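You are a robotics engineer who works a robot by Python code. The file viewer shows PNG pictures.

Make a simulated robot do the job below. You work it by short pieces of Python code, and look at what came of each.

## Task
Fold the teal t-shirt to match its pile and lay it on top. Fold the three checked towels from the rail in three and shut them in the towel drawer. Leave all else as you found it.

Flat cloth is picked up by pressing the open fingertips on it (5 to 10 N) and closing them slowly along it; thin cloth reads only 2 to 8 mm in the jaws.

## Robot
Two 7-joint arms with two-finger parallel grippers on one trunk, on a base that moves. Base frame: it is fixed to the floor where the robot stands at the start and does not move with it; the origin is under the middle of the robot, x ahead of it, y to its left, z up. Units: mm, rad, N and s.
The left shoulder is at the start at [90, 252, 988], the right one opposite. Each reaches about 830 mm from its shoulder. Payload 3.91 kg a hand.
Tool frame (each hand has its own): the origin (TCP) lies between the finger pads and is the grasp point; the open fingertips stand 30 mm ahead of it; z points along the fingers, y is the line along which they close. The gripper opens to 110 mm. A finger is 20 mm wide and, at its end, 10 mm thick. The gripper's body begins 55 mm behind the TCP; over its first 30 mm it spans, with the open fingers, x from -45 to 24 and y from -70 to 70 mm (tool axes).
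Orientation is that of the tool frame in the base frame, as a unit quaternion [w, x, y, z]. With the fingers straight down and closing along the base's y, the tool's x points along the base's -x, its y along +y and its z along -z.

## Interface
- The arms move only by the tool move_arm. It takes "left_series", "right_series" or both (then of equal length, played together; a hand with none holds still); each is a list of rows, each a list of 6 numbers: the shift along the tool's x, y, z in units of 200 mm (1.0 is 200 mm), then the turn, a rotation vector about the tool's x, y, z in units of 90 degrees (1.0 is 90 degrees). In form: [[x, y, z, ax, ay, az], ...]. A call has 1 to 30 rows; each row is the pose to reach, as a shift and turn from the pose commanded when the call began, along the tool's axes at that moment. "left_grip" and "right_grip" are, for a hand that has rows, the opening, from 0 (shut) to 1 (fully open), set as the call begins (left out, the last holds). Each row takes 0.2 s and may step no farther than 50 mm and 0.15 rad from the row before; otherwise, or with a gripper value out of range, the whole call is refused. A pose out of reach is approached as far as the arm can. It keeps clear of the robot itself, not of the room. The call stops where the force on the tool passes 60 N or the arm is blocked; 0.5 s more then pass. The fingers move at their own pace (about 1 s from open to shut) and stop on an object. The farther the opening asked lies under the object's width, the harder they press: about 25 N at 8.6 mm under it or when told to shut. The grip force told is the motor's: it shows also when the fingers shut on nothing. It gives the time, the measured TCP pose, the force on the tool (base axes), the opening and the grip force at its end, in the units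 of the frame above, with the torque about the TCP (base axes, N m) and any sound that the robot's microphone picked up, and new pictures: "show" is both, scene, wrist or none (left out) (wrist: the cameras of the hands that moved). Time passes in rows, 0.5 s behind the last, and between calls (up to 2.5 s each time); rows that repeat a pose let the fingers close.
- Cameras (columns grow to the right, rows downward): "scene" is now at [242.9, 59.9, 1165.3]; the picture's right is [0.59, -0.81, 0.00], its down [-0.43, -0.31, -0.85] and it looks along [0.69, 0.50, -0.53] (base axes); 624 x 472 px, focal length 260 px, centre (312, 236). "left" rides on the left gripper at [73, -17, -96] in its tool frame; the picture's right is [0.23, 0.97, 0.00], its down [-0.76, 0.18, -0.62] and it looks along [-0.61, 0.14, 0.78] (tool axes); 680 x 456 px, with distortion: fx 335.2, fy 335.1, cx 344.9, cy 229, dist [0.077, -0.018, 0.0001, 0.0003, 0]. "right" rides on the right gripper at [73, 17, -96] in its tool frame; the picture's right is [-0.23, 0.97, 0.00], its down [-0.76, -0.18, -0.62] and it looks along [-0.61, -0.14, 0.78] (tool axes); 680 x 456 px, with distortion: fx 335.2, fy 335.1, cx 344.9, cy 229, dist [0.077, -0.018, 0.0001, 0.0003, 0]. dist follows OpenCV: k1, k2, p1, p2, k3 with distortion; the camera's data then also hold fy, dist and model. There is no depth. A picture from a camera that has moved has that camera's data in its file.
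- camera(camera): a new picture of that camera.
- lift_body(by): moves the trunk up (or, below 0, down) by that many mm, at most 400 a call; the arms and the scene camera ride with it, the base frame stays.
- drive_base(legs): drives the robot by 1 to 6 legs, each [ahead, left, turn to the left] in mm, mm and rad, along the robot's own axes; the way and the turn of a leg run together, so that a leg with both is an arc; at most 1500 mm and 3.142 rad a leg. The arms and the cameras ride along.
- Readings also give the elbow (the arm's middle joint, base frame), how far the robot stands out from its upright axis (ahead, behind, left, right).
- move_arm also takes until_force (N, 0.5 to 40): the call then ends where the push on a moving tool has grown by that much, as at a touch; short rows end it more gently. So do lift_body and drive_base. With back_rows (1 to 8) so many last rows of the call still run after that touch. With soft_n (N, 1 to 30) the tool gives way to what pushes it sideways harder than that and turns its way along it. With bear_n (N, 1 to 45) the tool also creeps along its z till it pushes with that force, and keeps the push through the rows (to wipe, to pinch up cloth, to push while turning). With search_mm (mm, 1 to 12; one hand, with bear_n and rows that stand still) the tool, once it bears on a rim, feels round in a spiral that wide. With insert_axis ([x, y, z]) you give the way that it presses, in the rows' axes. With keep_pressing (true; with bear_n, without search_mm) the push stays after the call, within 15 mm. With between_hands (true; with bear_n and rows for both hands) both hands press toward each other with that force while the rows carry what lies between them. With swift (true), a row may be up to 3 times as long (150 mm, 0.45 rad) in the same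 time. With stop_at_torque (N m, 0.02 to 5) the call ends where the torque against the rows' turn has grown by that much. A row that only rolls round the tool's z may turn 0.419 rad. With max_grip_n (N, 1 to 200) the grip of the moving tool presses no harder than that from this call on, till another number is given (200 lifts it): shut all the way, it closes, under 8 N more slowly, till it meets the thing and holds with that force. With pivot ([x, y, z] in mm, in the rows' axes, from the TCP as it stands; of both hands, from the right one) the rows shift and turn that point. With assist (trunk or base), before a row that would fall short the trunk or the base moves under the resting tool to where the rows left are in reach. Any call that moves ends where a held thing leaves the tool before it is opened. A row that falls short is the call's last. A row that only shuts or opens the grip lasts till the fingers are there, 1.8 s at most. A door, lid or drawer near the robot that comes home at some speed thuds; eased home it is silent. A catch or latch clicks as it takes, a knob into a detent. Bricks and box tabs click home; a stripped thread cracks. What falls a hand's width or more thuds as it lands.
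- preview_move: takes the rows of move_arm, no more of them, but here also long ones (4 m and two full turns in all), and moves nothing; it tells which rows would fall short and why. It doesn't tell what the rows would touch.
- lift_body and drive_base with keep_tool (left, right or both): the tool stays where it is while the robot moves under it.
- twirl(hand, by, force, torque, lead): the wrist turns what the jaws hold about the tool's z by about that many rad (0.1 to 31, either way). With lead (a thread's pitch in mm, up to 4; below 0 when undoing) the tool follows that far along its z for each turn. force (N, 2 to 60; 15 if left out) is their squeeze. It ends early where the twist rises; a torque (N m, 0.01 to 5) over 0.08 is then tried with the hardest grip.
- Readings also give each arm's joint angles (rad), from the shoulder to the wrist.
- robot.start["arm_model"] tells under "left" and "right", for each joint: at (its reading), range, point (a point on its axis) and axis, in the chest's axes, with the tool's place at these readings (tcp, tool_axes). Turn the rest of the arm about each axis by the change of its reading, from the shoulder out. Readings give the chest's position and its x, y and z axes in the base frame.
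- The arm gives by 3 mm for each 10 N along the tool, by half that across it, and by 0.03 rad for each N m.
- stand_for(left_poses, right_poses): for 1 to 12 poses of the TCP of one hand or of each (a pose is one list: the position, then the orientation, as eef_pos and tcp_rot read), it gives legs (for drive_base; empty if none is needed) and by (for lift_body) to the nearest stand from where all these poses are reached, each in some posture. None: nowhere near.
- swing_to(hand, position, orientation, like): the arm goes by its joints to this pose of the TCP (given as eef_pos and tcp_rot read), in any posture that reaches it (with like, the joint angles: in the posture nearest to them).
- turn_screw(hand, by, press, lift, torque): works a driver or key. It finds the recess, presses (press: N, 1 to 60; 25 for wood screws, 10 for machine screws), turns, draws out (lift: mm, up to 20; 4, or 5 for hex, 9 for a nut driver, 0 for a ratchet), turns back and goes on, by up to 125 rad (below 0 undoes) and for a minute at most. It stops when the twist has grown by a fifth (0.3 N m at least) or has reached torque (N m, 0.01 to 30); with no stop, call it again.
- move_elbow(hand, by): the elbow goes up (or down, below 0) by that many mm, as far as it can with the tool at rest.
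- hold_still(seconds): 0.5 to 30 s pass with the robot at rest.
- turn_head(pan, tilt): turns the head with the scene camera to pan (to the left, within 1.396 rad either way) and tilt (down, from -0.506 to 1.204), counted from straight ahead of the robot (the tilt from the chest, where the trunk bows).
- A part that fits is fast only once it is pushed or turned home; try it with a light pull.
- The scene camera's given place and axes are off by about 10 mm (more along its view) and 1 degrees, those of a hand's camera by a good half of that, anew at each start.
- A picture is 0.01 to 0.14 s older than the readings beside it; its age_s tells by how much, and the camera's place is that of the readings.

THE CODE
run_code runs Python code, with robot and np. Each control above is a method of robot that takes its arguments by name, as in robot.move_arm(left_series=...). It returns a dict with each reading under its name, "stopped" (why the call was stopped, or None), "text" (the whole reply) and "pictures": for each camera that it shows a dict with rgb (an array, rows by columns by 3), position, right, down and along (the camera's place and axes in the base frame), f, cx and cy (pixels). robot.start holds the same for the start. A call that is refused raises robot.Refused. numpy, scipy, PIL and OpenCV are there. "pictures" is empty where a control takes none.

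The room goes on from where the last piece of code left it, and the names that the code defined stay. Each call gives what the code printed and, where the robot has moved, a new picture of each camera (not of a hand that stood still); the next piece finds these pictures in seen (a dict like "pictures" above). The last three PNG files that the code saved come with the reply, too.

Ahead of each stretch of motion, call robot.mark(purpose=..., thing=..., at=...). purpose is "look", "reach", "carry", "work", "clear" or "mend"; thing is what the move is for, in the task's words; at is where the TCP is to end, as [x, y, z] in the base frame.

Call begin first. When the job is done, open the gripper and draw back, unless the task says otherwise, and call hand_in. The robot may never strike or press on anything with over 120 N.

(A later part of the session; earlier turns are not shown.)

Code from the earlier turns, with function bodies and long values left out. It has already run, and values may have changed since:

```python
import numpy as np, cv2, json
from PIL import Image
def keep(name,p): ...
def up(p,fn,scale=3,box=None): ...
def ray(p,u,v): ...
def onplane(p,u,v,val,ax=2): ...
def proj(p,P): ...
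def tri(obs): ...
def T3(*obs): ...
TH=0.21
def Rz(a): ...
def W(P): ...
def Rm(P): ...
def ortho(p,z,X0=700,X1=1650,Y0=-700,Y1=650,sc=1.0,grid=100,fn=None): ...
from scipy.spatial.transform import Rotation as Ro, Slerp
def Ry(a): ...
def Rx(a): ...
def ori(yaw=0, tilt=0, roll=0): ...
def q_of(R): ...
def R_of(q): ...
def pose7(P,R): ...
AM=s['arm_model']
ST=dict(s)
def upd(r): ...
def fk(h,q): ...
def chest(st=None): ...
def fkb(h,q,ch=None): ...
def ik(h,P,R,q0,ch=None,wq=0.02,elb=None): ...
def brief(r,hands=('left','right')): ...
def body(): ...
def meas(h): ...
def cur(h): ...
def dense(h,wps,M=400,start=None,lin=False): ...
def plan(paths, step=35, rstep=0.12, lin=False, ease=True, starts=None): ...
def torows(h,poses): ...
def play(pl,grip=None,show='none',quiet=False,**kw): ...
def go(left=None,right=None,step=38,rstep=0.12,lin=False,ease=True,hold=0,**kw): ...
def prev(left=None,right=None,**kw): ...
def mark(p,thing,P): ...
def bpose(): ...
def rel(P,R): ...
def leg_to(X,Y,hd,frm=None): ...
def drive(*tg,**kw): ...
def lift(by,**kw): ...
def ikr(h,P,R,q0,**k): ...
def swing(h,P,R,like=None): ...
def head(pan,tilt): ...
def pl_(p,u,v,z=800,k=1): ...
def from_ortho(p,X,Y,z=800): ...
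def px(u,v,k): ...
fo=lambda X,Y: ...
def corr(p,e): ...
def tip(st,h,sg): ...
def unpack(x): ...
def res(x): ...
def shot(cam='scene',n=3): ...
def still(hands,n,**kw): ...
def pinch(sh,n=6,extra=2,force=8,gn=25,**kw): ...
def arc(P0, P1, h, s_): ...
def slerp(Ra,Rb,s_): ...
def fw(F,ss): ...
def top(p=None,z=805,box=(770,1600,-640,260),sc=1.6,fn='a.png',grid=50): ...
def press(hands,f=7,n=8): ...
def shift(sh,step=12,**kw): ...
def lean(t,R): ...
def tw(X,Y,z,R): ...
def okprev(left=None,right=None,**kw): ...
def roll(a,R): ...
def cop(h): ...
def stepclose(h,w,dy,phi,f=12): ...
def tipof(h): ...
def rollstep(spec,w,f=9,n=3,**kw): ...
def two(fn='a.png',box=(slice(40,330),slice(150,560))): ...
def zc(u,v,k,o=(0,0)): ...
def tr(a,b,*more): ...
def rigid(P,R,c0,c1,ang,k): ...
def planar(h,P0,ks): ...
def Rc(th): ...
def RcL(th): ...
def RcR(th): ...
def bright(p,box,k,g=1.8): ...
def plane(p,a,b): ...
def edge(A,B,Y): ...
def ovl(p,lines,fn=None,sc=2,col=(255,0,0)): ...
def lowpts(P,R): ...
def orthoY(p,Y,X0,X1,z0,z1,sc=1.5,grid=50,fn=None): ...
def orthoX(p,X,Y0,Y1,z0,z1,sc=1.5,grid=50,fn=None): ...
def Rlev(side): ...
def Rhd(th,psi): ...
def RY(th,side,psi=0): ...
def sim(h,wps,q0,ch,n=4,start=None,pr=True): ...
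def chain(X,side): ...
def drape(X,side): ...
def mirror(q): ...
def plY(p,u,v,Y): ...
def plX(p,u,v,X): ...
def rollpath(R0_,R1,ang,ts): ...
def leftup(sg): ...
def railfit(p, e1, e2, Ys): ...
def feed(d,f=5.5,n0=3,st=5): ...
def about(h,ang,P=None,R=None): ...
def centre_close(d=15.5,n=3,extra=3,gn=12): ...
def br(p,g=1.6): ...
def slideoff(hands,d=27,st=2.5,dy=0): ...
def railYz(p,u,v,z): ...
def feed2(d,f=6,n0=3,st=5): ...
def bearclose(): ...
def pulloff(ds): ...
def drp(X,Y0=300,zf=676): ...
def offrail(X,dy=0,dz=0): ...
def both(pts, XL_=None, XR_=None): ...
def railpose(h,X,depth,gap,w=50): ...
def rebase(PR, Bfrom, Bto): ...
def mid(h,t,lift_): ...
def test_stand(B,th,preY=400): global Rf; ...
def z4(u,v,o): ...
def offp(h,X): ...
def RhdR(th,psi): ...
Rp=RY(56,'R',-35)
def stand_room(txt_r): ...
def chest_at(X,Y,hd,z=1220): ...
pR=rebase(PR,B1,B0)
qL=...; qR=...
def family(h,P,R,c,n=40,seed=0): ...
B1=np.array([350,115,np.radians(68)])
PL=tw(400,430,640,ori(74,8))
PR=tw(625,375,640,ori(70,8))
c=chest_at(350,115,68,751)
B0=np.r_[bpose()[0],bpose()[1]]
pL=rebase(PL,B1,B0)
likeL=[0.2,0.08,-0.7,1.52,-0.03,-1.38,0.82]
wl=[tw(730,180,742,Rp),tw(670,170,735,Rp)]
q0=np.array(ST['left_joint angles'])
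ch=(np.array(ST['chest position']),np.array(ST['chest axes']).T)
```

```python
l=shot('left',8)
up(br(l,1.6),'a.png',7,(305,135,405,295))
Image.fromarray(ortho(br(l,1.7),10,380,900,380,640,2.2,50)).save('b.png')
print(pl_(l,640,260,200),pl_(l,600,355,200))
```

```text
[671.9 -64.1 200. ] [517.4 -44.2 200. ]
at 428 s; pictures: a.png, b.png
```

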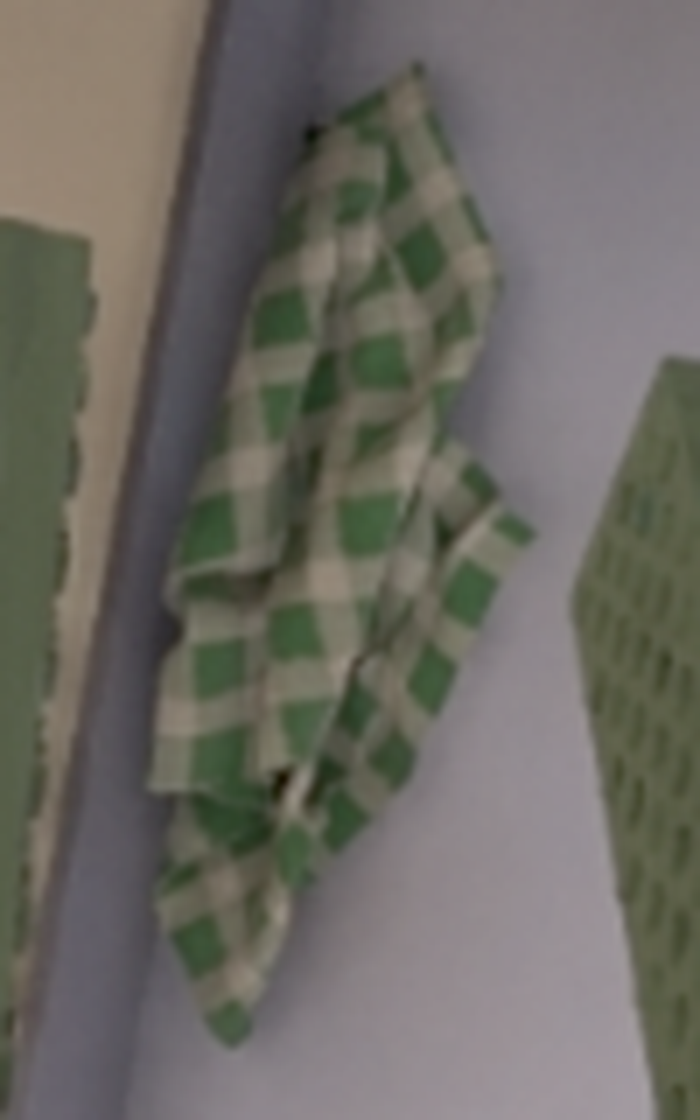

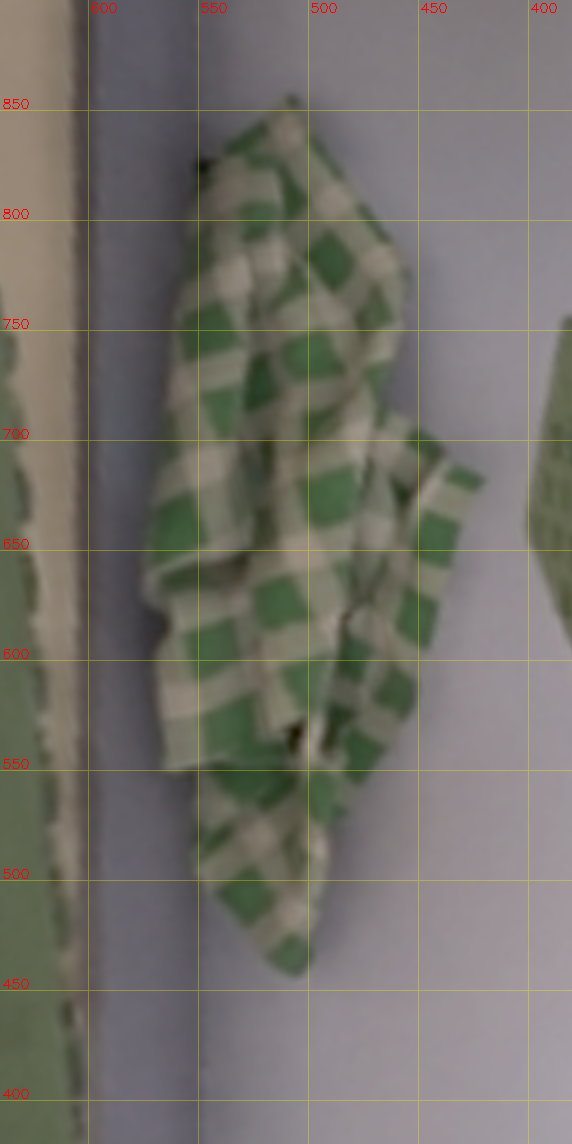

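```python
mark('mend','green checked towel',PL[0])
swing('left',*pL,like=likeL)
drive((B1[0],B1[1],B1[2]))
likeR=[0.2,0.22,-0.56,1.56,0.13,-1.33,0.52]
q0=np.array(ST['right_joint angles']); ch=(np.array(ST['chest position']),np.array(ST['chest axes']).T)
print(tipof('left'),tipof('right'))
for t in np.linspace(0,1,9):
    p,Rr,pts=fkb('right',q0*(1-t)+np.array(likeR)*t,ch); print('tip',Rm(p+30*Rr[:,2]).round(),'cam',Rm(p+Rr@[73,17,-96]).round(),'wr',Rm(pts[5]).round(),'elb',Rm(pts[3]).round())
```

```text
t 430.7 stopped: None
  left room [486.8 134.9 670.4] F [-0.1 -0.2 -0.1] w 34.0 g 0.2 q [ 0.18  0.07 -0.68  1.52 -0.04 -1.38  0.8 ] elb [ 293. -123.  916.]
  ! stops so far: 1
t 433.7 stopped: None
  left room [404.9 425.9 670.1] F [-0.3  0.2  0.3] w 34.0 g 0.0 q [ 0.18  0.07 -0.68  1.52 -0.04 -1.38  0.8 ] elb [131. 255. 916.]
  right room [772.5 343.4 910.9] F [-0.  -0.5  0.2] w 33.8 g 0.0 q [ 0.51  1.14 -0.83  2.3   0.52 -1.24 -0.53] elb [ 889.  -13. 1105.]
  ! stops so far: 1
base room [351. 120.   0.] 1.166 chest [ 352.  114. 1253.] pitch 10.1 out [410.0, 280.0, 330.0, 620.0] [-502.0, 12.0] [0.002, 0.752]
[406.17006445 429.76121052 640.38364158] [777.71677661 357.5094785  884.94268697]
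tip [777. 357. 885.] cam [818. 258. 985.] wr [ 739.  254. 1075.] elb [ 889.  -14. 1105.]
tip [773. 375. 860.] cam [806. 267. 953.] wr [ 735.  273. 1050.] elb [ 873.   -2. 1072.]
tip [767. 390. 832.] cam [788. 275. 921.] wr [ 728.  290. 1025.] elb [ 852.    8. 1041.]
tip [756. 399. 803.] cam [765. 281. 890.] wr [719. 305. 998.] elb [ 827.   16. 1012.]
tip [742. 404. 771.] cam [737. 286. 859.] wr [706. 318. 971.] elb [798.  24. 987.]
tip [722. 403. 738.] cam [704. 290. 829.] wr [690. 328. 942.] elb [766.  30. 964.]
tip [698. 398. 705.] cam [667. 292. 802.] wr [671. 335. 914.] elb [732.  34. 946.]
tip [667. 388. 672.] cam [626. 294. 777.] wr [647. 340. 886.] elb [695.  39. 932.]
tip [629. 373. 642.] cam [582. 294. 756.] wr [619. 342. 860.] elb [657.  42. 922.]
at 434 s; pictures: scene, right, left
```

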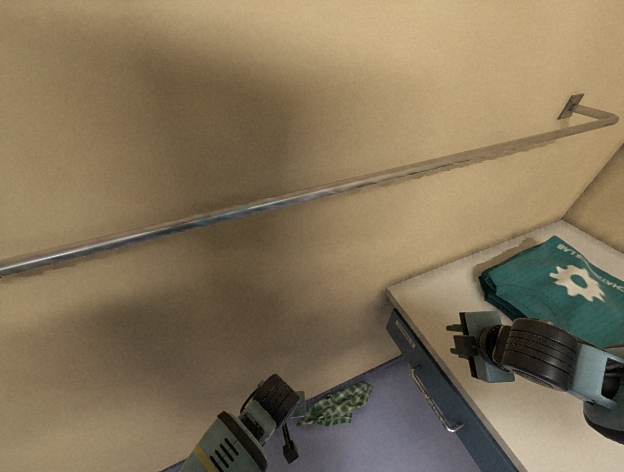

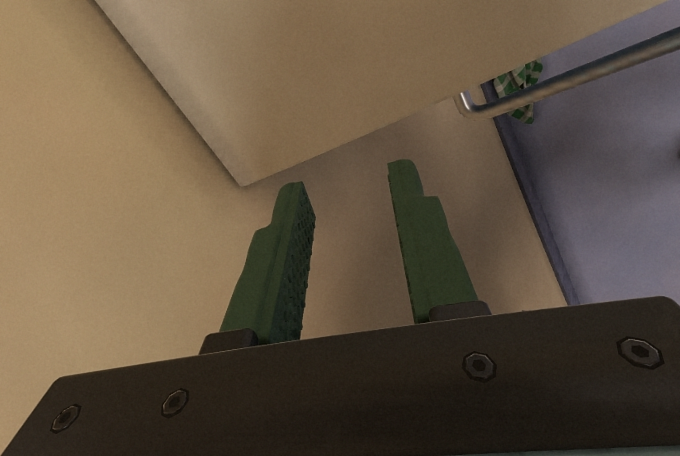

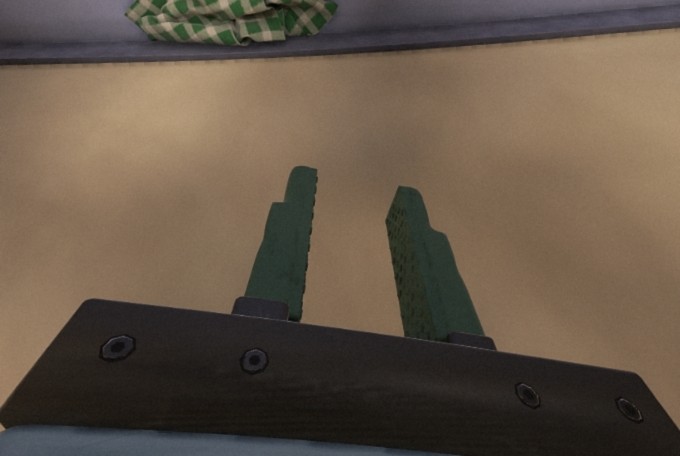

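```python
P0,R0_=cur('right')
S=Slerp([0,1],Ro.from_matrix([R0_,PR[1]]))
wr=[tw(680,355,865,S(0.35).as_matrix()),tw(635,365,770,S(0.7).as_matrix()),PR]
sim('right',wr,ST['right_joint angles'],ch,start=cur('right'))
okprev(right=wr)
mark('mend','green checked towel',PR[0])
r=go(right=wr[:1],quiet=True)
q0=np.array(ST['right_joint angles']); ch=(np.array(ST['chest position']),np.array(ST['chest axes']).T)
ok=True
for t in np.linspace(0,1,6):
    p,Rr,pts=fkb('right',q0*(1-t)+np.array(likeR)*t,ch); print('tip',Rm(p+30*Rr[:,2]).round(),'cam',Rm(p+Rr@[73,17,-96]).round(),'wr',Rm(pts[5]).round(),'elb',Rm(pts[3]).round())
    ok&=Rm(p+30*Rr[:,2])[0]<700
if ok: swing('right',*PR,like=likeR)
body()
```

```text
r [680. 355. 865.] [ 0.48  0.74 -0.86  2.32  0.35 -1.7  -0.  ] 0.0 0.0 elb [ 821.   42. 1006.] wr [ 636.  281. 1067.]
r [635. 365. 770.] [ 0.34  0.48 -0.81  2.02  0.23 -1.65  0.38] 0.0 0.0 elb [744.  47. 952.] wr [603. 319. 983.]
r [625. 375. 640.] [ 0.28  0.29 -0.7   1.54  0.21 -1.32  0.63] 0.0 0.0 elb [685.  54. 929.] wr [614. 346. 858.]
tip [680. 355. 864.] cam [687. 247. 964.] wr [ 635.  281. 1067.] elb [ 820.   42. 1006.]
tip [677. 379. 828.] cam [672. 268. 924.] wr [ 638.  308. 1032.] elb [792.  46. 982.]
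tip [673. 394. 787.] cam [655. 285. 884.] wr [639. 329. 994.] elb [761.  47. 962.]
tip [665. 398. 741.] cam [635. 295. 842.] wr [637. 342. 952.] elb [728.  47. 944.]
tip [651. 392. 692.] cam [611. 299. 799.] wr [631. 347. 907.] elb [693.  45. 931.]
tip [629. 374. 642.] cam [581. 294. 756.] wr [618. 343. 859.] elb [657.  43. 922.]
t 437.6 stopped: None
  right room [623.5 371.5 669.4] F [ 0.1 -0.5  0. ] w 33.8 g 0.0 q [ 0.2   0.2  -0.56  1.54  0.12 -1.33  0.5 ] elb [652.  46. 921.]
  ! stops so far: 1
base room [351. 120.   0.] 1.166 chest [ 351.  114. 1253.] pitch 10.1 out [380.0, 280.0, 330.0, 380.0] [-502.0, 12.0] [0.002, 0.752]
at 438 s; pictures: scene, right
```

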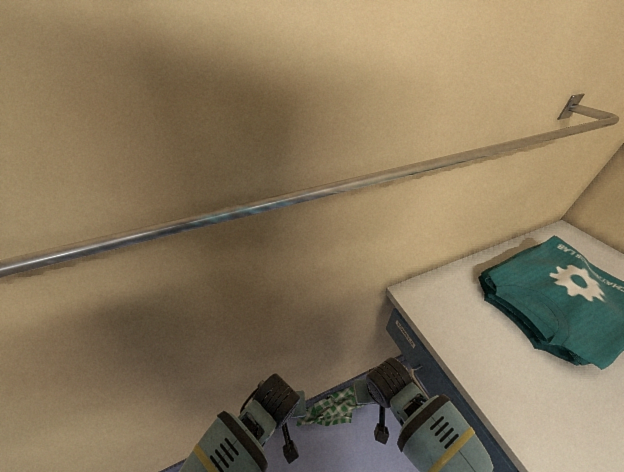

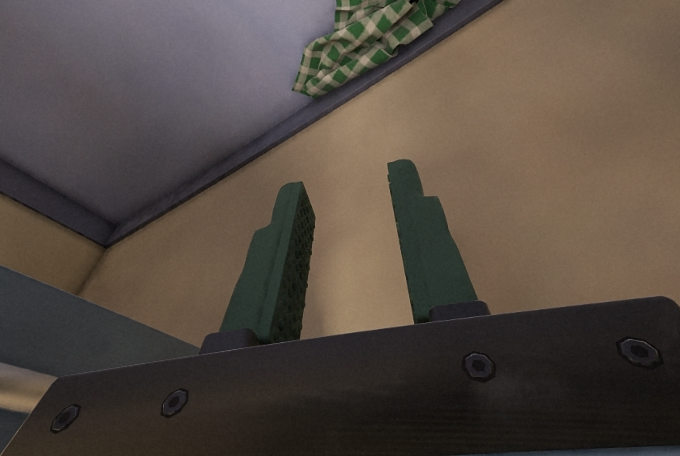

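```python
qL=ST['left_joint angles']; qR=ST['right_joint angles']
for z in (1220,1153,1100,1060,1000,940,880,751):
    c=chest_at(351,117,66.8,z); d=np.array([0,0,z-1253.])
    qL=sim('left',[(PL[0]+d,PL[1])],qL,c)[0]; qR=sim('right',[(PR[0]+d,PR[1])],qR,c)[0]
s=shot('scene'); print(pl_(s,388,289,803),pl_(s,545,470,803))
```

```text
l [400. 430. 607.] [ 0.23  0.08 -0.66  1.6  -0.08 -1.39  0.8 ] 0.0 0.0 elb [125. 254. 880.] wr [392. 400. 825.]
r [625. 375. 607.] [ 0.27  0.21 -0.55  1.61  0.09 -1.35  0.5 ] 0.0 0.0 elb [652.  46. 884.] wr [614. 346. 825.]
l [400. 430. 540.] [ 0.29  0.08 -0.66  1.64 -0.11 -1.4   0.8 ] 0.0 0.0 elb [125. 254. 811.] wr [392. 400. 758.]
r [625. 375. 540.] [ 0.33  0.21 -0.54  1.66  0.07 -1.36  0.5 ] 0.0 0.0 elb [653.  45. 815.] wr [614. 346. 758.]
l [400. 430. 487.] [ 0.34  0.08 -0.65  1.68 -0.14 -1.4   0.79] 0.0 0.0 elb [125. 253. 758.] wr [392. 400. 705.]
r [625. 375. 487.] [ 0.38  0.21 -0.53  1.7   0.05 -1.36  0.5 ] 0.0 0.0 elb [653.  45. 761.] wr [614. 346. 705.]
l [400. 430. 447.] [ 0.37  0.08 -0.65  1.7  -0.16 -1.4   0.79] 0.0 0.0 elb [126. 253. 718.] wr [392. 400. 665.]
r [625. 375. 447.] [ 0.42  0.21 -0.52  1.73  0.03 -1.36  0.5 ] 0.0 0.0 elb [653.  45. 720.] wr [614. 346. 665.]
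l [400. 430. 387.] [ 0.4   0.08 -0.65  1.73 -0.18 -1.39  0.79] 0.0 0.0 elb [126. 253. 658.] wr [392. 400. 605.]
r [625. 375. 387.] [ 0.44  0.21 -0.52  1.76  0.02 -1.36  0.5 ] 0.0 0.0 elb [653.  45. 660.] wr [614. 346. 605.]
l [400. 430. 327.] [ 0.43  0.08 -0.64  1.75 -0.19 -1.39  0.79] 0.0 0.0 elb [126. 253. 599.] wr [392. 400. 545.]
r [625. 375. 327.] [ 0.47  0.21 -0.51  1.78  0.   -1.36  0.49] 0.0 0.0 elb [654.  45. 601.] wr [614. 346. 545.]
l [400. 430. 267.] [ 0.45  0.08 -0.64  1.77 -0.21 -1.39  0.79] 0.0 0.0 elb [126. 253. 540.] wr [392. 400. 485.]
r [625. 375. 267.] [ 0.49  0.21 -0.51  1.8  -0.01 -1.36  0.49] 0.0 0.0 elb [654.  45. 542.] wr [614. 346. 485.]
l [400. 430. 138.] [ 0.49  0.08 -0.64  1.79 -0.24 -1.38  0.78] 0.0 0.0 elb [127. 253. 414.] wr [392. 400. 356.]
r [625. 375. 138.] [ 0.53  0.21 -0.5   1.83 -0.03 -1.35  0.49] 0.0 0.0 elb [653.  45. 414.] wr [614. 346. 356.]
[779.8 569.  803. ] [808.7 128.3 803. ]
at 438 s; pictures: none, as the robot has not moved
```

```python
mark('mend','green checked towel',PR[0]-[0,0,400])
lift(-400)
s=shot('scene'); l=shot('left',5); r_=shot('right',5)
print(Rm(s['position']),tipof('left'),tipof('right'))
up(br(s,1.3),'a.png',2); up(br(l,1.4),'b.png',1.6); up(br(r_,1.4),'c.png',1.6)
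```

```text
t 442.0 stopped: None
  left room [405.5 424.7 364.7] F [-0.  -0.1  0.1] w 34.0 g 0.0 q [ 0.42  0.08 -0.66  1.74 -0.2  -1.39  0.79] elb [131. 256. 607.]
  right room [623.6 370.4 363.5] F [ 0.4 -0.7 -0.1] w 33.8 g 0.2 q [ 0.45  0.21 -0.52  1.78 -0.   -1.35  0.5 ] elb [656.  47. 610.]
  ! left hand out of reach, approached as far as the arm can: row 1 (row 1: the arm would meet the robot's body; short by 93.0 mm and 0.0 rad)
  ! the head leant on something, up to 41 N
  ! hardest press of base, trunk or arm so far: 40 N
  ! stops so far: 1
base room [351. 120.   0.] 1.164 chest [389. 195. 948.] pitch 39.0 out [370.0, 330.0, 320.0, 380.0] [-195.0, 320.0] [0.007, 0.538]
[ 464.34425634  382.28964069 1121.78775237] [406.72917464 428.66762194 334.98847653] [624.92224977 374.50896613 333.80595152]
at 442 s; hardest press of base, trunk or arm so far: 40 N; pictures: scene, right, left, a.png, b.png, c.png
```

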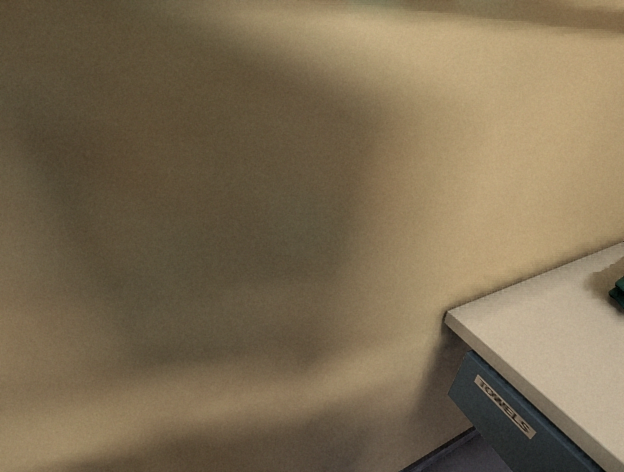

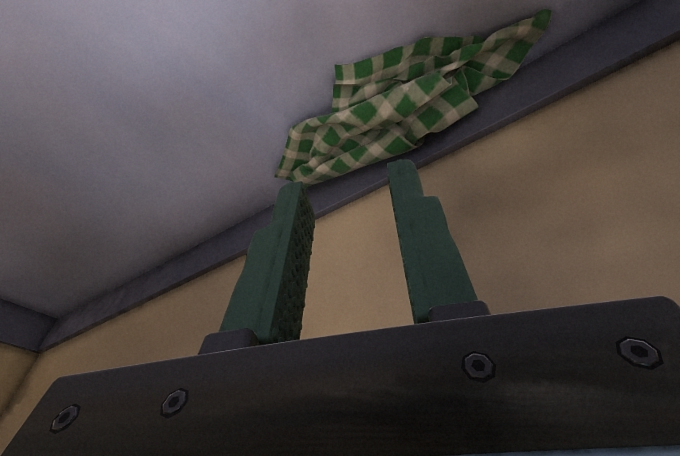

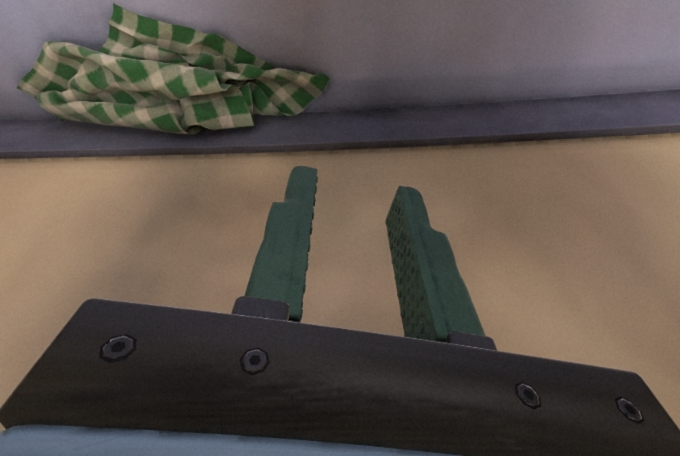

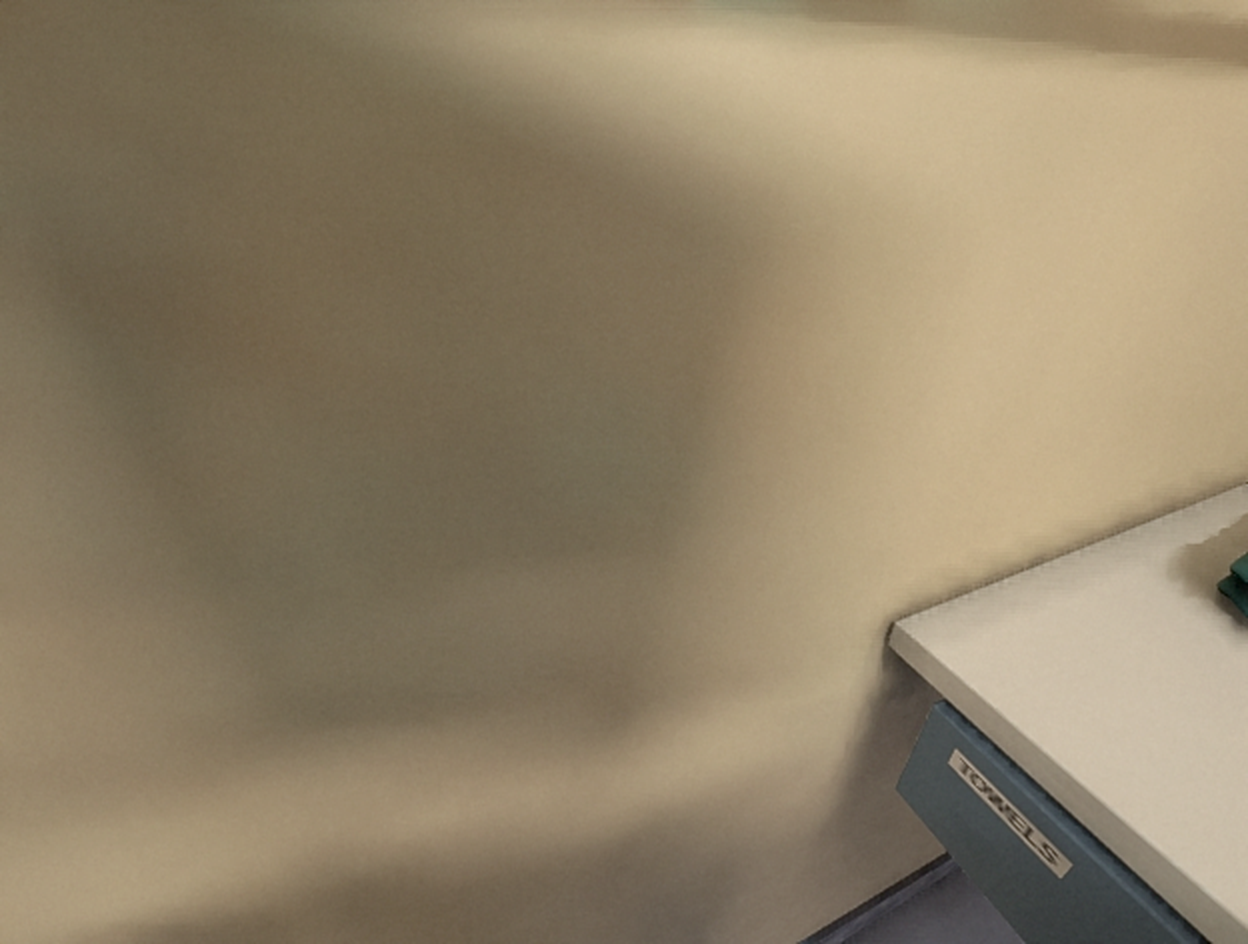

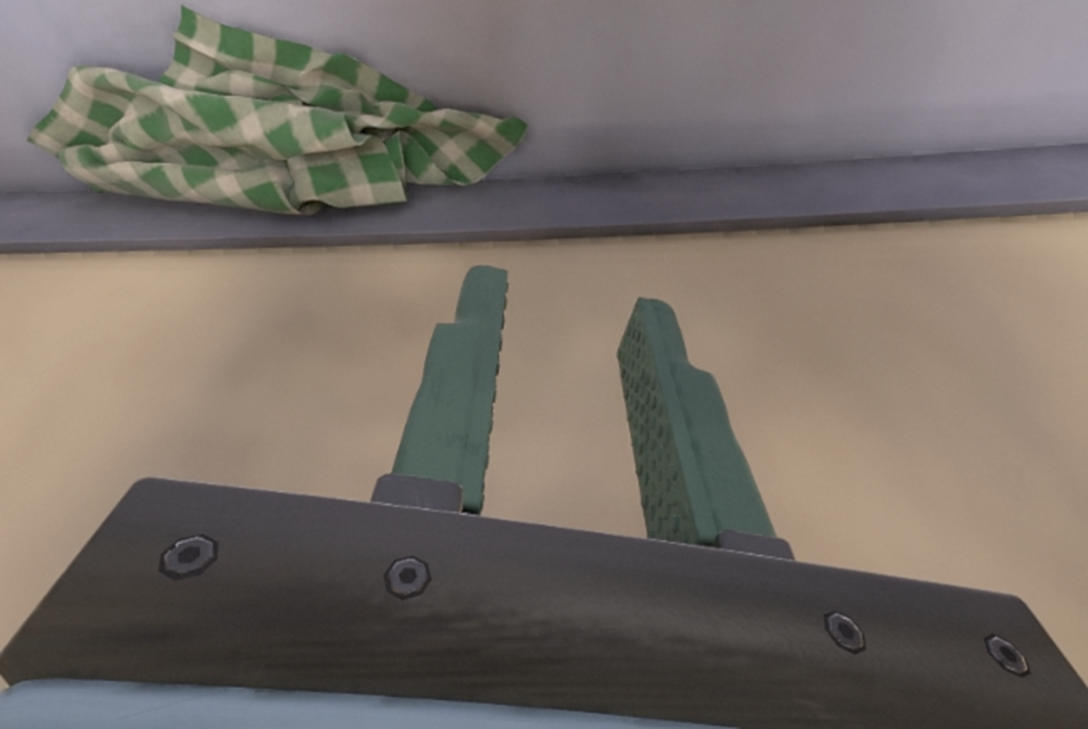

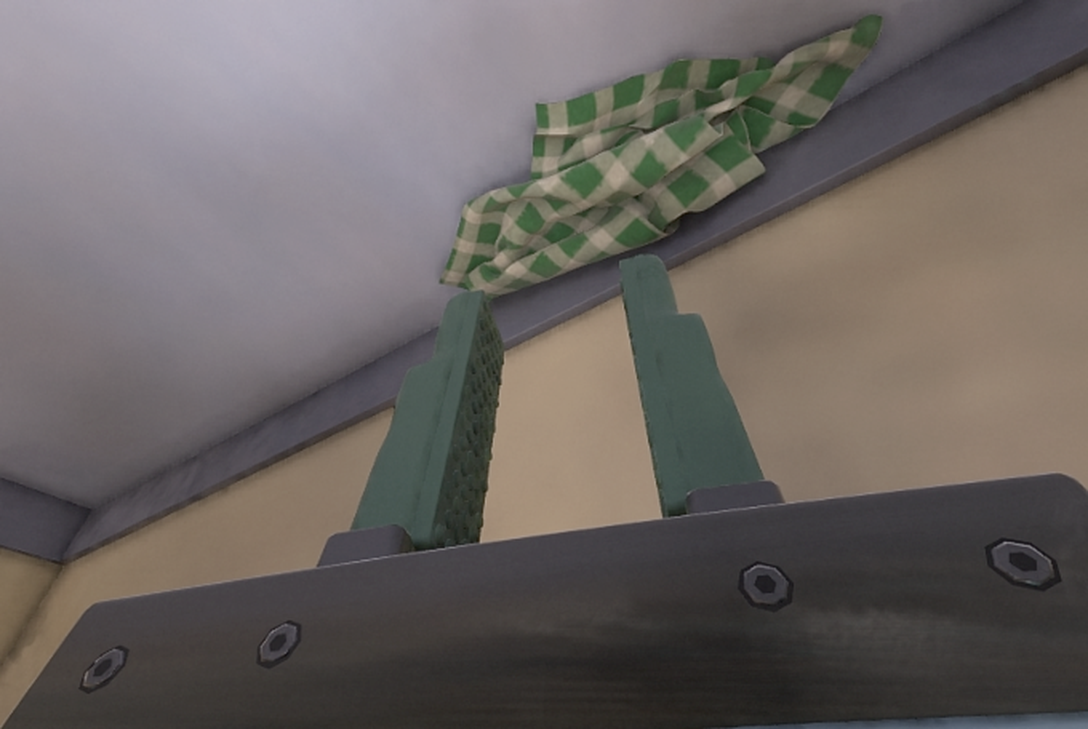

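```python
print(Rm(s['along']),Rm(s['down']),np.degrees(np.arcsin(-s['along'][2])))
r=robot.hold_still(seconds=0.5); print(r['text'])
upd(r)
print({k:(np.round(v['position']),np.round(v['along'],2)) for k,v in robot.start['pictures'].items()}, robot.start['head pan, tilt'])
print(robot.start['text'][-900:])
```

```text
[ 0.32930174  0.79627953 -0.50745273] [-0.2024136  -0.4653948  -0.86160888] 30.494305972932555
time_s: 442.5
left_eef_pos: [308.0, 499.9, 364.5]
left_tcp_rot: [0.051, -0.677, 0.733, 0.047]
left_contact_force: [0.0, -0.4, 0.1]
left_mean force: [-0.12, -0.2, 0.05]
left_wrist_torque: [0.03, -0.01, 0.0]
left_width: 34.0
left_grip_force: 0.1
left_joint angles: [0.424, 0.075, -0.658, 1.737, -0.195, -1.388, 0.787]
left_elbow: [74.9, 278.1, 607.0]
right_eef_pos: [532.7, 492.2, 363.3]
right_tcp_rot: [0.052, -0.655, 0.753, 0.049]
right_contact_force: [0.1, -0.8, 0.2]
right_mean force: [0.18, -0.55, 0.17]
right_wrist_torque: [0.13, 0.03, 0.02]
right_width: 33.8
right_grip_force: 0.0
right_joint angles: [0.447, 0.209, -0.515, 1.784, -0.005, -1.351, 0.503]
right_elbow: [632.0, 183.1, 610.0]
the head leant on something, up to 40 N
trunk travel left (down, up): [-195.0, 320.0]
robot x, y, heading: [318.5, 191.0, 1.376]
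stands out: [370.0, 330.0, 320.0, 380.0]
chest position: [339.4, 271.9, 948.4]
chest axes: [[0.1444, 0.7635, -0.6294], [-0.9821, 0.1882, 0.003], [0.1207, 0.6177, 0.7771]]
head pan, tilt: [0.007, 0.538]
hardest press of base, trunk or arm so far: 40 N
stops so far: 1
{'scene': (array([ 243.,   60., 1165.]), array([ 0.69,  0.5 , -0.53])), 'right': (array([411.,  54., 996.]), array([ 0.6 , -0.14, -0.78])), 'left': (array([243., 450., 894.]), array([ 0.6 ,  0.14, -0.79]))} [0.627, 0.562]
time_s: 0.0
left_eef_pos: [313.5, 466.5, 798.0]
left_tcp_rot: [-0.005, 0.002, 1.0, 0.0]
left_contact_force: [0.0, 0.0, 0.0]
left_wrist_torque: [0.0, 0.0, 0.0]
left_width: 110.0
left_grip_force: 0.1
left_joint angles: [1.981, -0.305, 1.389, 2.321, 1.644, 1.794, 1.148]
left_elbow: [410.0, 180.0, 921.0]
right_eef_pos: [483.7, 37.6, 898.5]
right_tcp_rot: [-0.003, -0.001, 1.0, 0.0]
right_contact_force: [0.0, 0.0, 0.0]
right_wrist_torque: [0.0, 0.0, 0.0]
right_width: 110.0
right_grip_force: 0.0
right_joint angles: [2.36, 0.115, -1.457, 1.55, -1.414, 1.705, -1.691]
right_elbow: [420.0, -261.0, 1042.8]
trunk travel left (down, up): [-247.0, 267.0]
robot x, y, heading: [0.5, 1.0, 0.003]
stands out: [530.0, 320.0, 540.0, 320.0]
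chest position: [74.0, 0.0, 1000.0]
chest axes: [[0.8052, 0.0, -0.593], [0.0, 1.0, 0.0], [0.593, 0.0, 0.8052]]
head pan, tilt: [0.627, 0.562]
at 442 s; hardest press of base, trunk or arm so far: 40 N; pictures: scene
```

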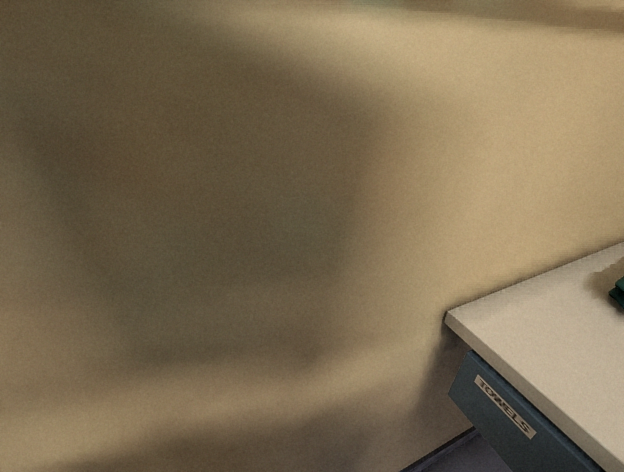

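```python
mark('mend','green checked towel',cur('right')[0])
r=head(0,0.1); print(r['text'][-520:])
r=robot.hold_still(seconds=0.5); upd(r); print(r['text'][-520:])
s=shot('scene'); print(Rm(s['position'])); up(s,'a.png',1.6)
```

```text
right_grip_force: 0.2
right_joint angles: [0.447, 0.209, -0.513, 1.785, -0.005, -1.351, 0.504]
right_elbow: [632.0, 183.1, 610.0]
the head leant on something, up to 40 N
trunk travel left (down, up): [-195.0, 320.0]
robot x, y, heading: [318.5, 191.1, 1.376]
stands out: [380.0, 320.0, 330.0, 380.0]
chest position: [337.4, 276.4, 948.0]
chest axes: [[0.1457, 0.7605, -0.6328], [-0.9821, 0.1881, 0.0], [0.119, 0.6215, 0.7743]]
head pan, tilt: [0.0, 0.101]
hardest press of base, trunk or arm so far: 40 N
stops so far: 1
: [0.14, 0.04, 0.01]
right_width: 33.8
right_grip_force: 0.0
right_joint angles: [0.447, 0.209, -0.513, 1.784, -0.005, -1.351, 0.504]
right_elbow: [632.0, 183.1, 610.0]
trunk travel left (down, up): [-195.0, 320.0]
robot x, y, heading: [318.5, 191.0, 1.376]
stands out: [380.0, 320.0, 330.0, 380.0]
chest position: [337.4, 276.4, 948.0]
chest axes: [[0.1457, 0.7605, -0.6328], [-0.9821, 0.1881, 0.0], [0.1191, 0.6215, 0.7744]]
head pan, tilt: [0.0, 0.101]
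hardest press of base, trunk or arm so far: 40 N
stops so far: 1
[ 463.46007258  386.95982792 1169.73422393]
at 444 s; hardest press of base, trunk or arm so far: 40 N; pictures: scene, a.png
```

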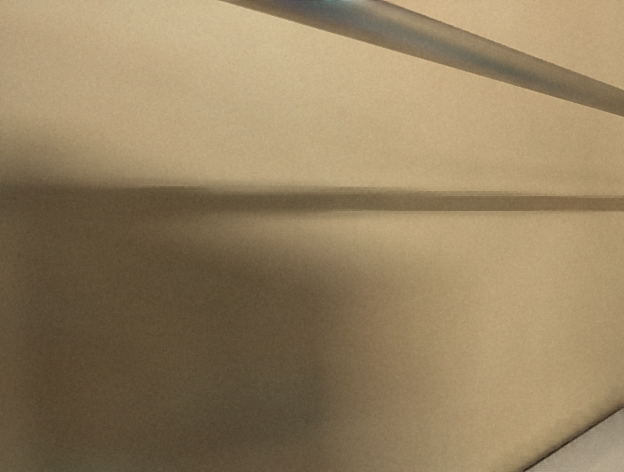

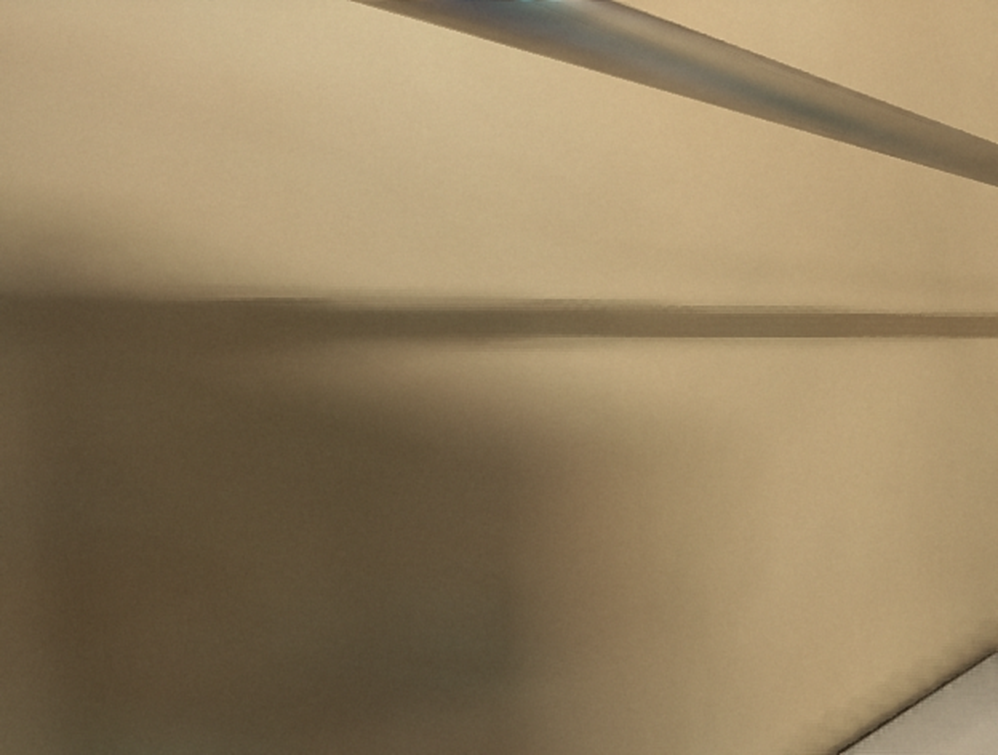

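```python
l=shot('left',6); r_=shot('right',6)
Image.fromarray(ortho(br(l,1.6),3,420,900,390,600,2.6,50)).save('a.png')
Image.fromarray(ortho(br(r_,1.6),3,420,900,390,600,2.6,50)).save('b.png')
print('C1',tr((l,330,78),(r_,551,11)),'C2',tr((l,113,4),(r_,335,65)),'C3',tr((l,17,86),(r_,275,176)))
up(br(l,1.6),'c.png',5,(180,20,350,140))
```

```text
C1 (array([445.7, 525.7,   8.7]), [5.0, 5.0]) C2 (array([672.5, 435.7,  15.6]), [1.9, 1.9]) C3 (array([845.5, 518.8,  16.5]), [1.4, 1.4])
at 444 s; hardest press of base, trunk or arm so far: 40 N; pictures: a.png, b.png, c.png
```

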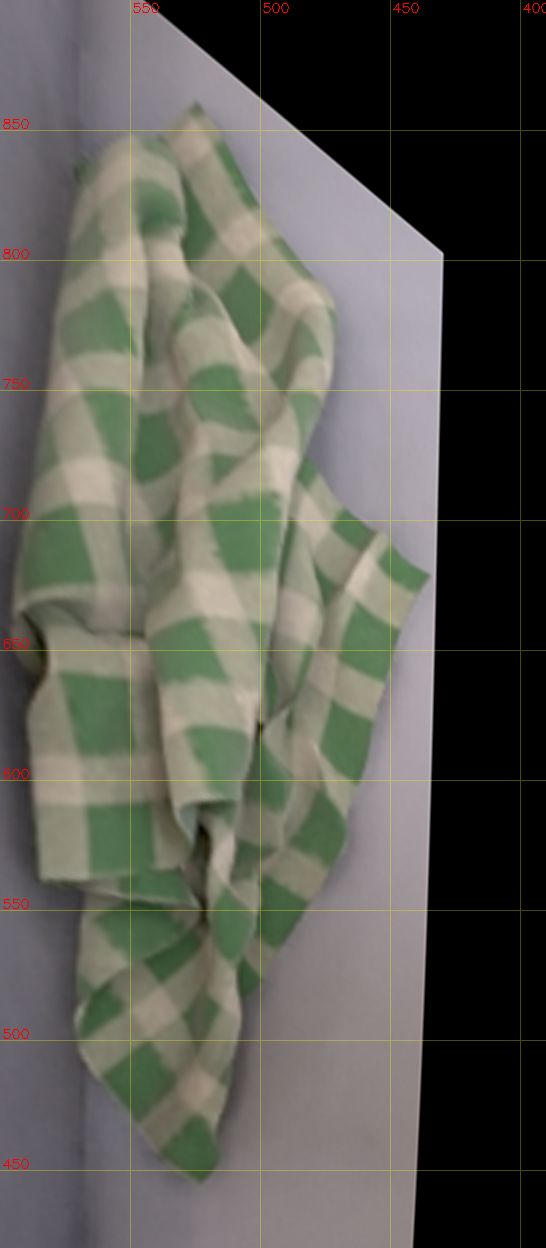

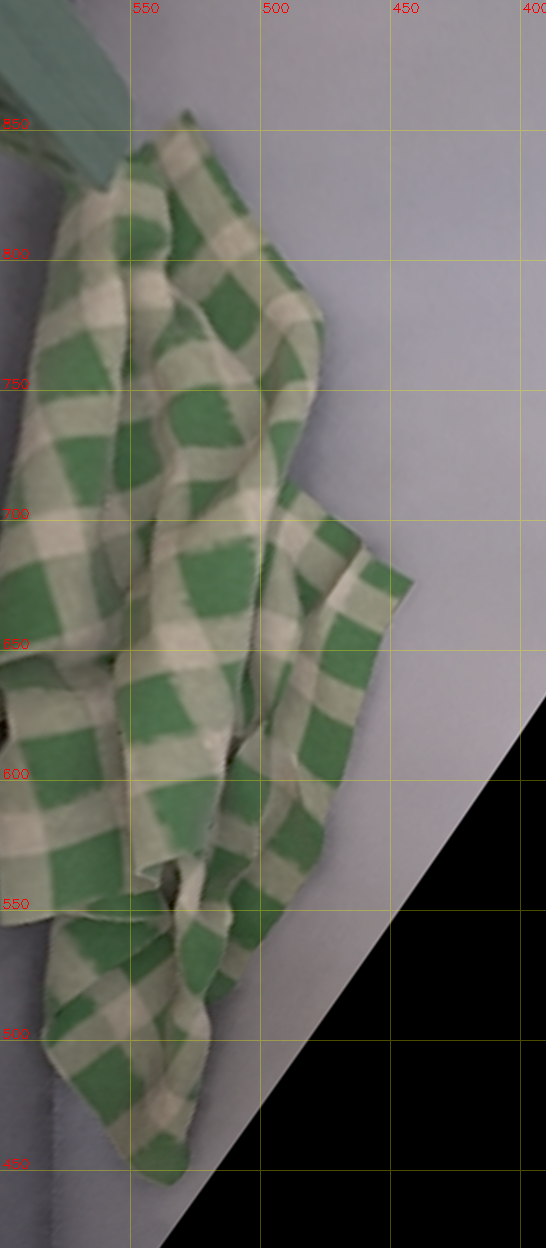

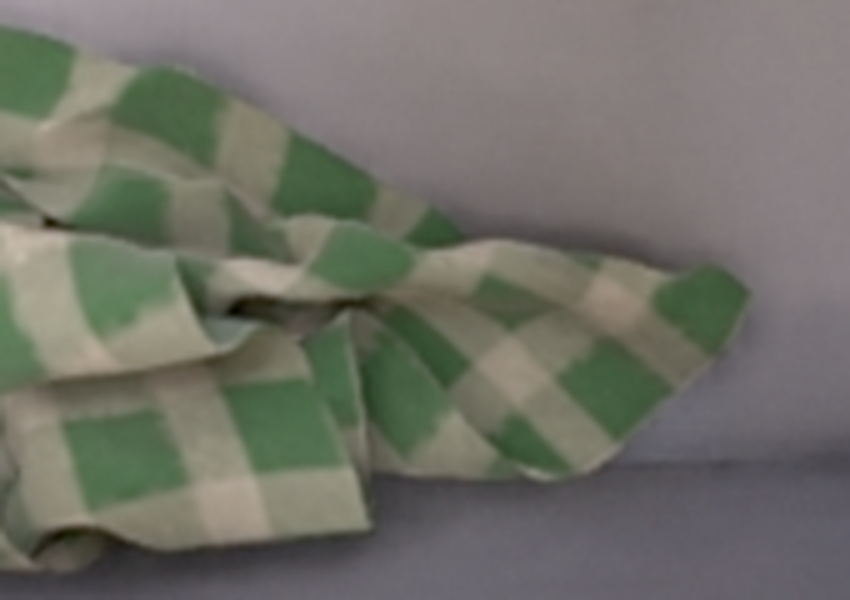

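```python
for yl,tl,yr,tr_ in ((85,12,72,8),(85,15,72,0),(80,10,72,12),(90,18,72,18),(90,8,72,8)):
    GL=tw(472,528,0,ori(yl,tl)); GR=tw(652,460,0,ori(yr,tr_))
    r=robot.stand_for(left_poses=[pose7(*GL)],right_poses=[pose7(*GR)])
    print(yl,tl,yr,tr_, r['text'].replace('\n',' ')[:120])
for Y in (440,460,480,500):
    print(Y); prev(left=[tw(440,Y,330,ori(85,12)),tw(450,Y,170,ori(85,12))])
prev(right=[tw(640,420,330,ori(72,8)),tw(640,420,170,ori(72,8))])
```

```text
85 12 72 8 legs: None by: None
85 15 72 0 legs: None by: None
80 10 72 12 legs: None by: None
90 18 72 18 legs: None by: None
90 8 72 8 legs: None by: None
440
8 rows: every row is in reach
460
8 rows: every row is in reach
480
8 rows: every row is in reach
500
8 rows: every row is in reach
7 rows: every row is in reach
at 444 s; hardest press of base, trunk or arm so far: 40 N; pictures: scene
```

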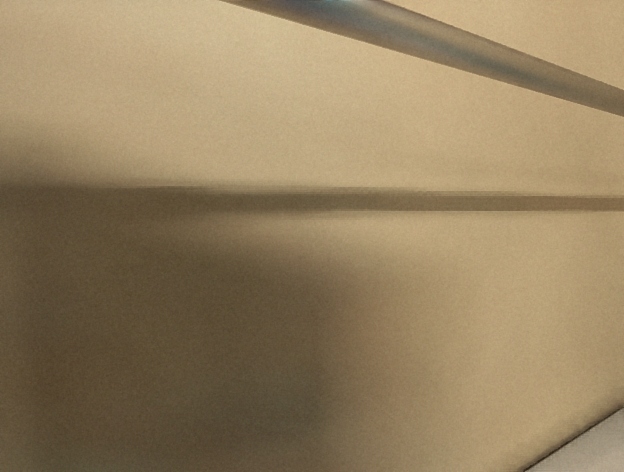

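```python
for yl,tl in ((85,12),(85,5),(70,12)):
    prev(left=[tw(450,490,200,ori(yl,tl)),tw(472,528,0,ori(yl,tl))])
for yr,tr_ in ((72,8),(72,0),(72,18)):
    prev(right=[tw(650,440,200,ori(yr,tr_)),tw(652,460,0,ori(yr,tr_))])
# where is the base's front?
for Y in (430,410,390,370,350):
    print(Y,end=' '); prev(left=[tw(440,Y+5,330,ori(85,12)),tw(440,Y,170,ori(85,12))])
```

```text
12 rows: left hand would fall short: row 7, 8, 9, 10, 11, 12 (row 7: the arm is stretched; short by 24.0 mm and 0.0 rad; the last pose is in reach with the trunk moved by -150.0 mm; with assist the robot looks for a place from which the rows are in reach)
12 rows: left hand would fall short: row 7, 8, 9, 10, 11, 12 (row 7: the arm is stretched; short by 28.0 mm and 0.0 rad; no clear posture reaches the last pose from here; it does with the base 141.0 mm ahead and -141.0 to the left and the trunk moved by -150.0; with assist the robot looks for a place from which the rows are in reach)
12 rows: left hand would fall short: row 7, 8, 9, 10, 11, 12 (row 7: the arm is stretched; short by 20.0 mm and 0.0 rad; the last pose is in reach with the trunk moved by -150.0 mm; with assist the robot looks for a place from which the rows are in reach)
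12 rows: right hand would fall short: row 7, 8, 9, 10, 11, 12 (row 7: the arm is stretched; short by 8.0 mm and 0.0 rad; the last pose is in reach with the trunk moved by -150.0 mm; with assist the robot looks for a place from which the rows are in reach)
12 rows: right hand would fall short: row 7, 8, 9, 10, 11, 12 (row 7: the arm is stretched; short by 21.0 mm and 0.0 rad; the last pose is in reach with the trunk moved by -150.0 mm; with assist the robot looks for a place from which the rows are in reach)
12 rows: right hand would fall short: row 8, 9, 10, 11, 12 (row 8: the arm is stretched; short by 34.0 mm and 0.0 rad; the last pose is in reach with the trunk moved by -150.0 mm; with assist the robot looks for a place from which the rows are in reach)
430 8 rows: every row is in reach
410 8 rows: every row is in reach
390 8 rows: every row is in reach
370 8 rows: left hand would fall short: row 5, 6, 7, 8 (row 5: the arm would meet the robot's body; short by 10.0 mm and 0.0 rad; no clear posture reaches the last pose from here; it does with the base -100.0 mm ahead and 0.0 to the left and the trunk moved by -150.0; with assist the robot looks for a place from which the rows are in reach)
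350 8 rows: left hand would fall short: row 3, 4, 5, 6, 7, 8 (row 3: the arm would meet the robot's body; short by 7.0 mm and 0.035 rad; no clear posture reaches the last pose from here; it does with the base -100.0 mm ahead and 0.0 to the left and the trunk moved by -150.0; with assist the robot looks for a place from which the rows are in reach)
at 444 s; hardest press of base, trunk or arm so far: 40 N; pictures: scene
```

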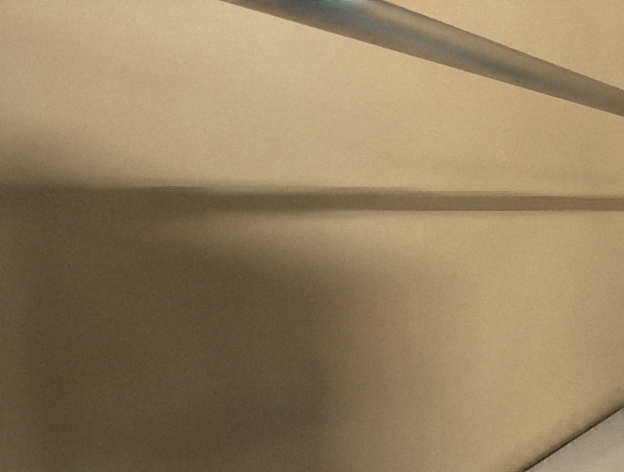

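```python
RL=ori(80,15); RR=ori(72,12)
wl=[tw(452,480,335,RL)]; wr=[tw(645,420,335,RR)]
okprev(left=wl,right=wr)
mark('mend','green checked towel',wr[0][0]-[0,0,195])
r=head(0,-0.25); print([x for x in r['text'].split('\n') if 'lean' in x or 'head' in x])
r=go(left=wl,right=wr,grip={'left':40,'right':36},quiet=True)
lift(-195)
s=shot('scene'); l=shot('left',5); r_=shot('right',5)
print(Rm(s['position']),tipof('left'),tipof('right'))
up(br(l,1.4),'b.png',1.6); up(br(r_,1.4),'c.png',1.6)
```

```text
['robot x, y, heading: [318.5, 191.1, 1.376]', 'head pan, tilt: [0.0, -0.25]']
t 448.8 stopped: the arm was blocked (the scanner: something stands in the trunk's way); the commanded pose is now the measured one
  left room [449.7 472.3 341.3] F [-0.1 -0.1  0.2] w 40.0 g 0.1 q [ 0.53 -0.03 -0.65  1.61 -0.33 -1.32  0.91] elb [175. 275. 580.]
  right room [643.  414.  342.2] F [ 0.1 -0.2  0. ] w 37.0 g 0.1 q [ 0.54  0.21 -0.51  1.74  0.   -1.3   0.46] elb [667.  75. 583.]
  ! left hand out of reach, approached as far as the arm can: row 1 (row 1: the arm would meet the robot's body; short by 172.0 mm and 0.0 rad)
  ! hardest press of base, trunk or arm so far: 40 N
  ! stops so far: 2
  ! stopped: the arm was blocked (the scanner: something stands in the trunk's way); the commanded pose is now the measured one
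base room [351. 121.   0.] 1.166 chest [390. 206. 924.] pitch 40.6 out [420.0, 320.0, 320.0, 380.0] [-172.0, 342.0] [0.0, -0.25]
[ 460.922403    380.83285258 1180.10021885] [451.17551759 479.88823238 312.3048658 ] [645.05491093 419.97189192 312.85976702]
at 449 s; hardest press of base, trunk or arm so far: 40 N; pictures: scene, right, left, b.png, c.png
```

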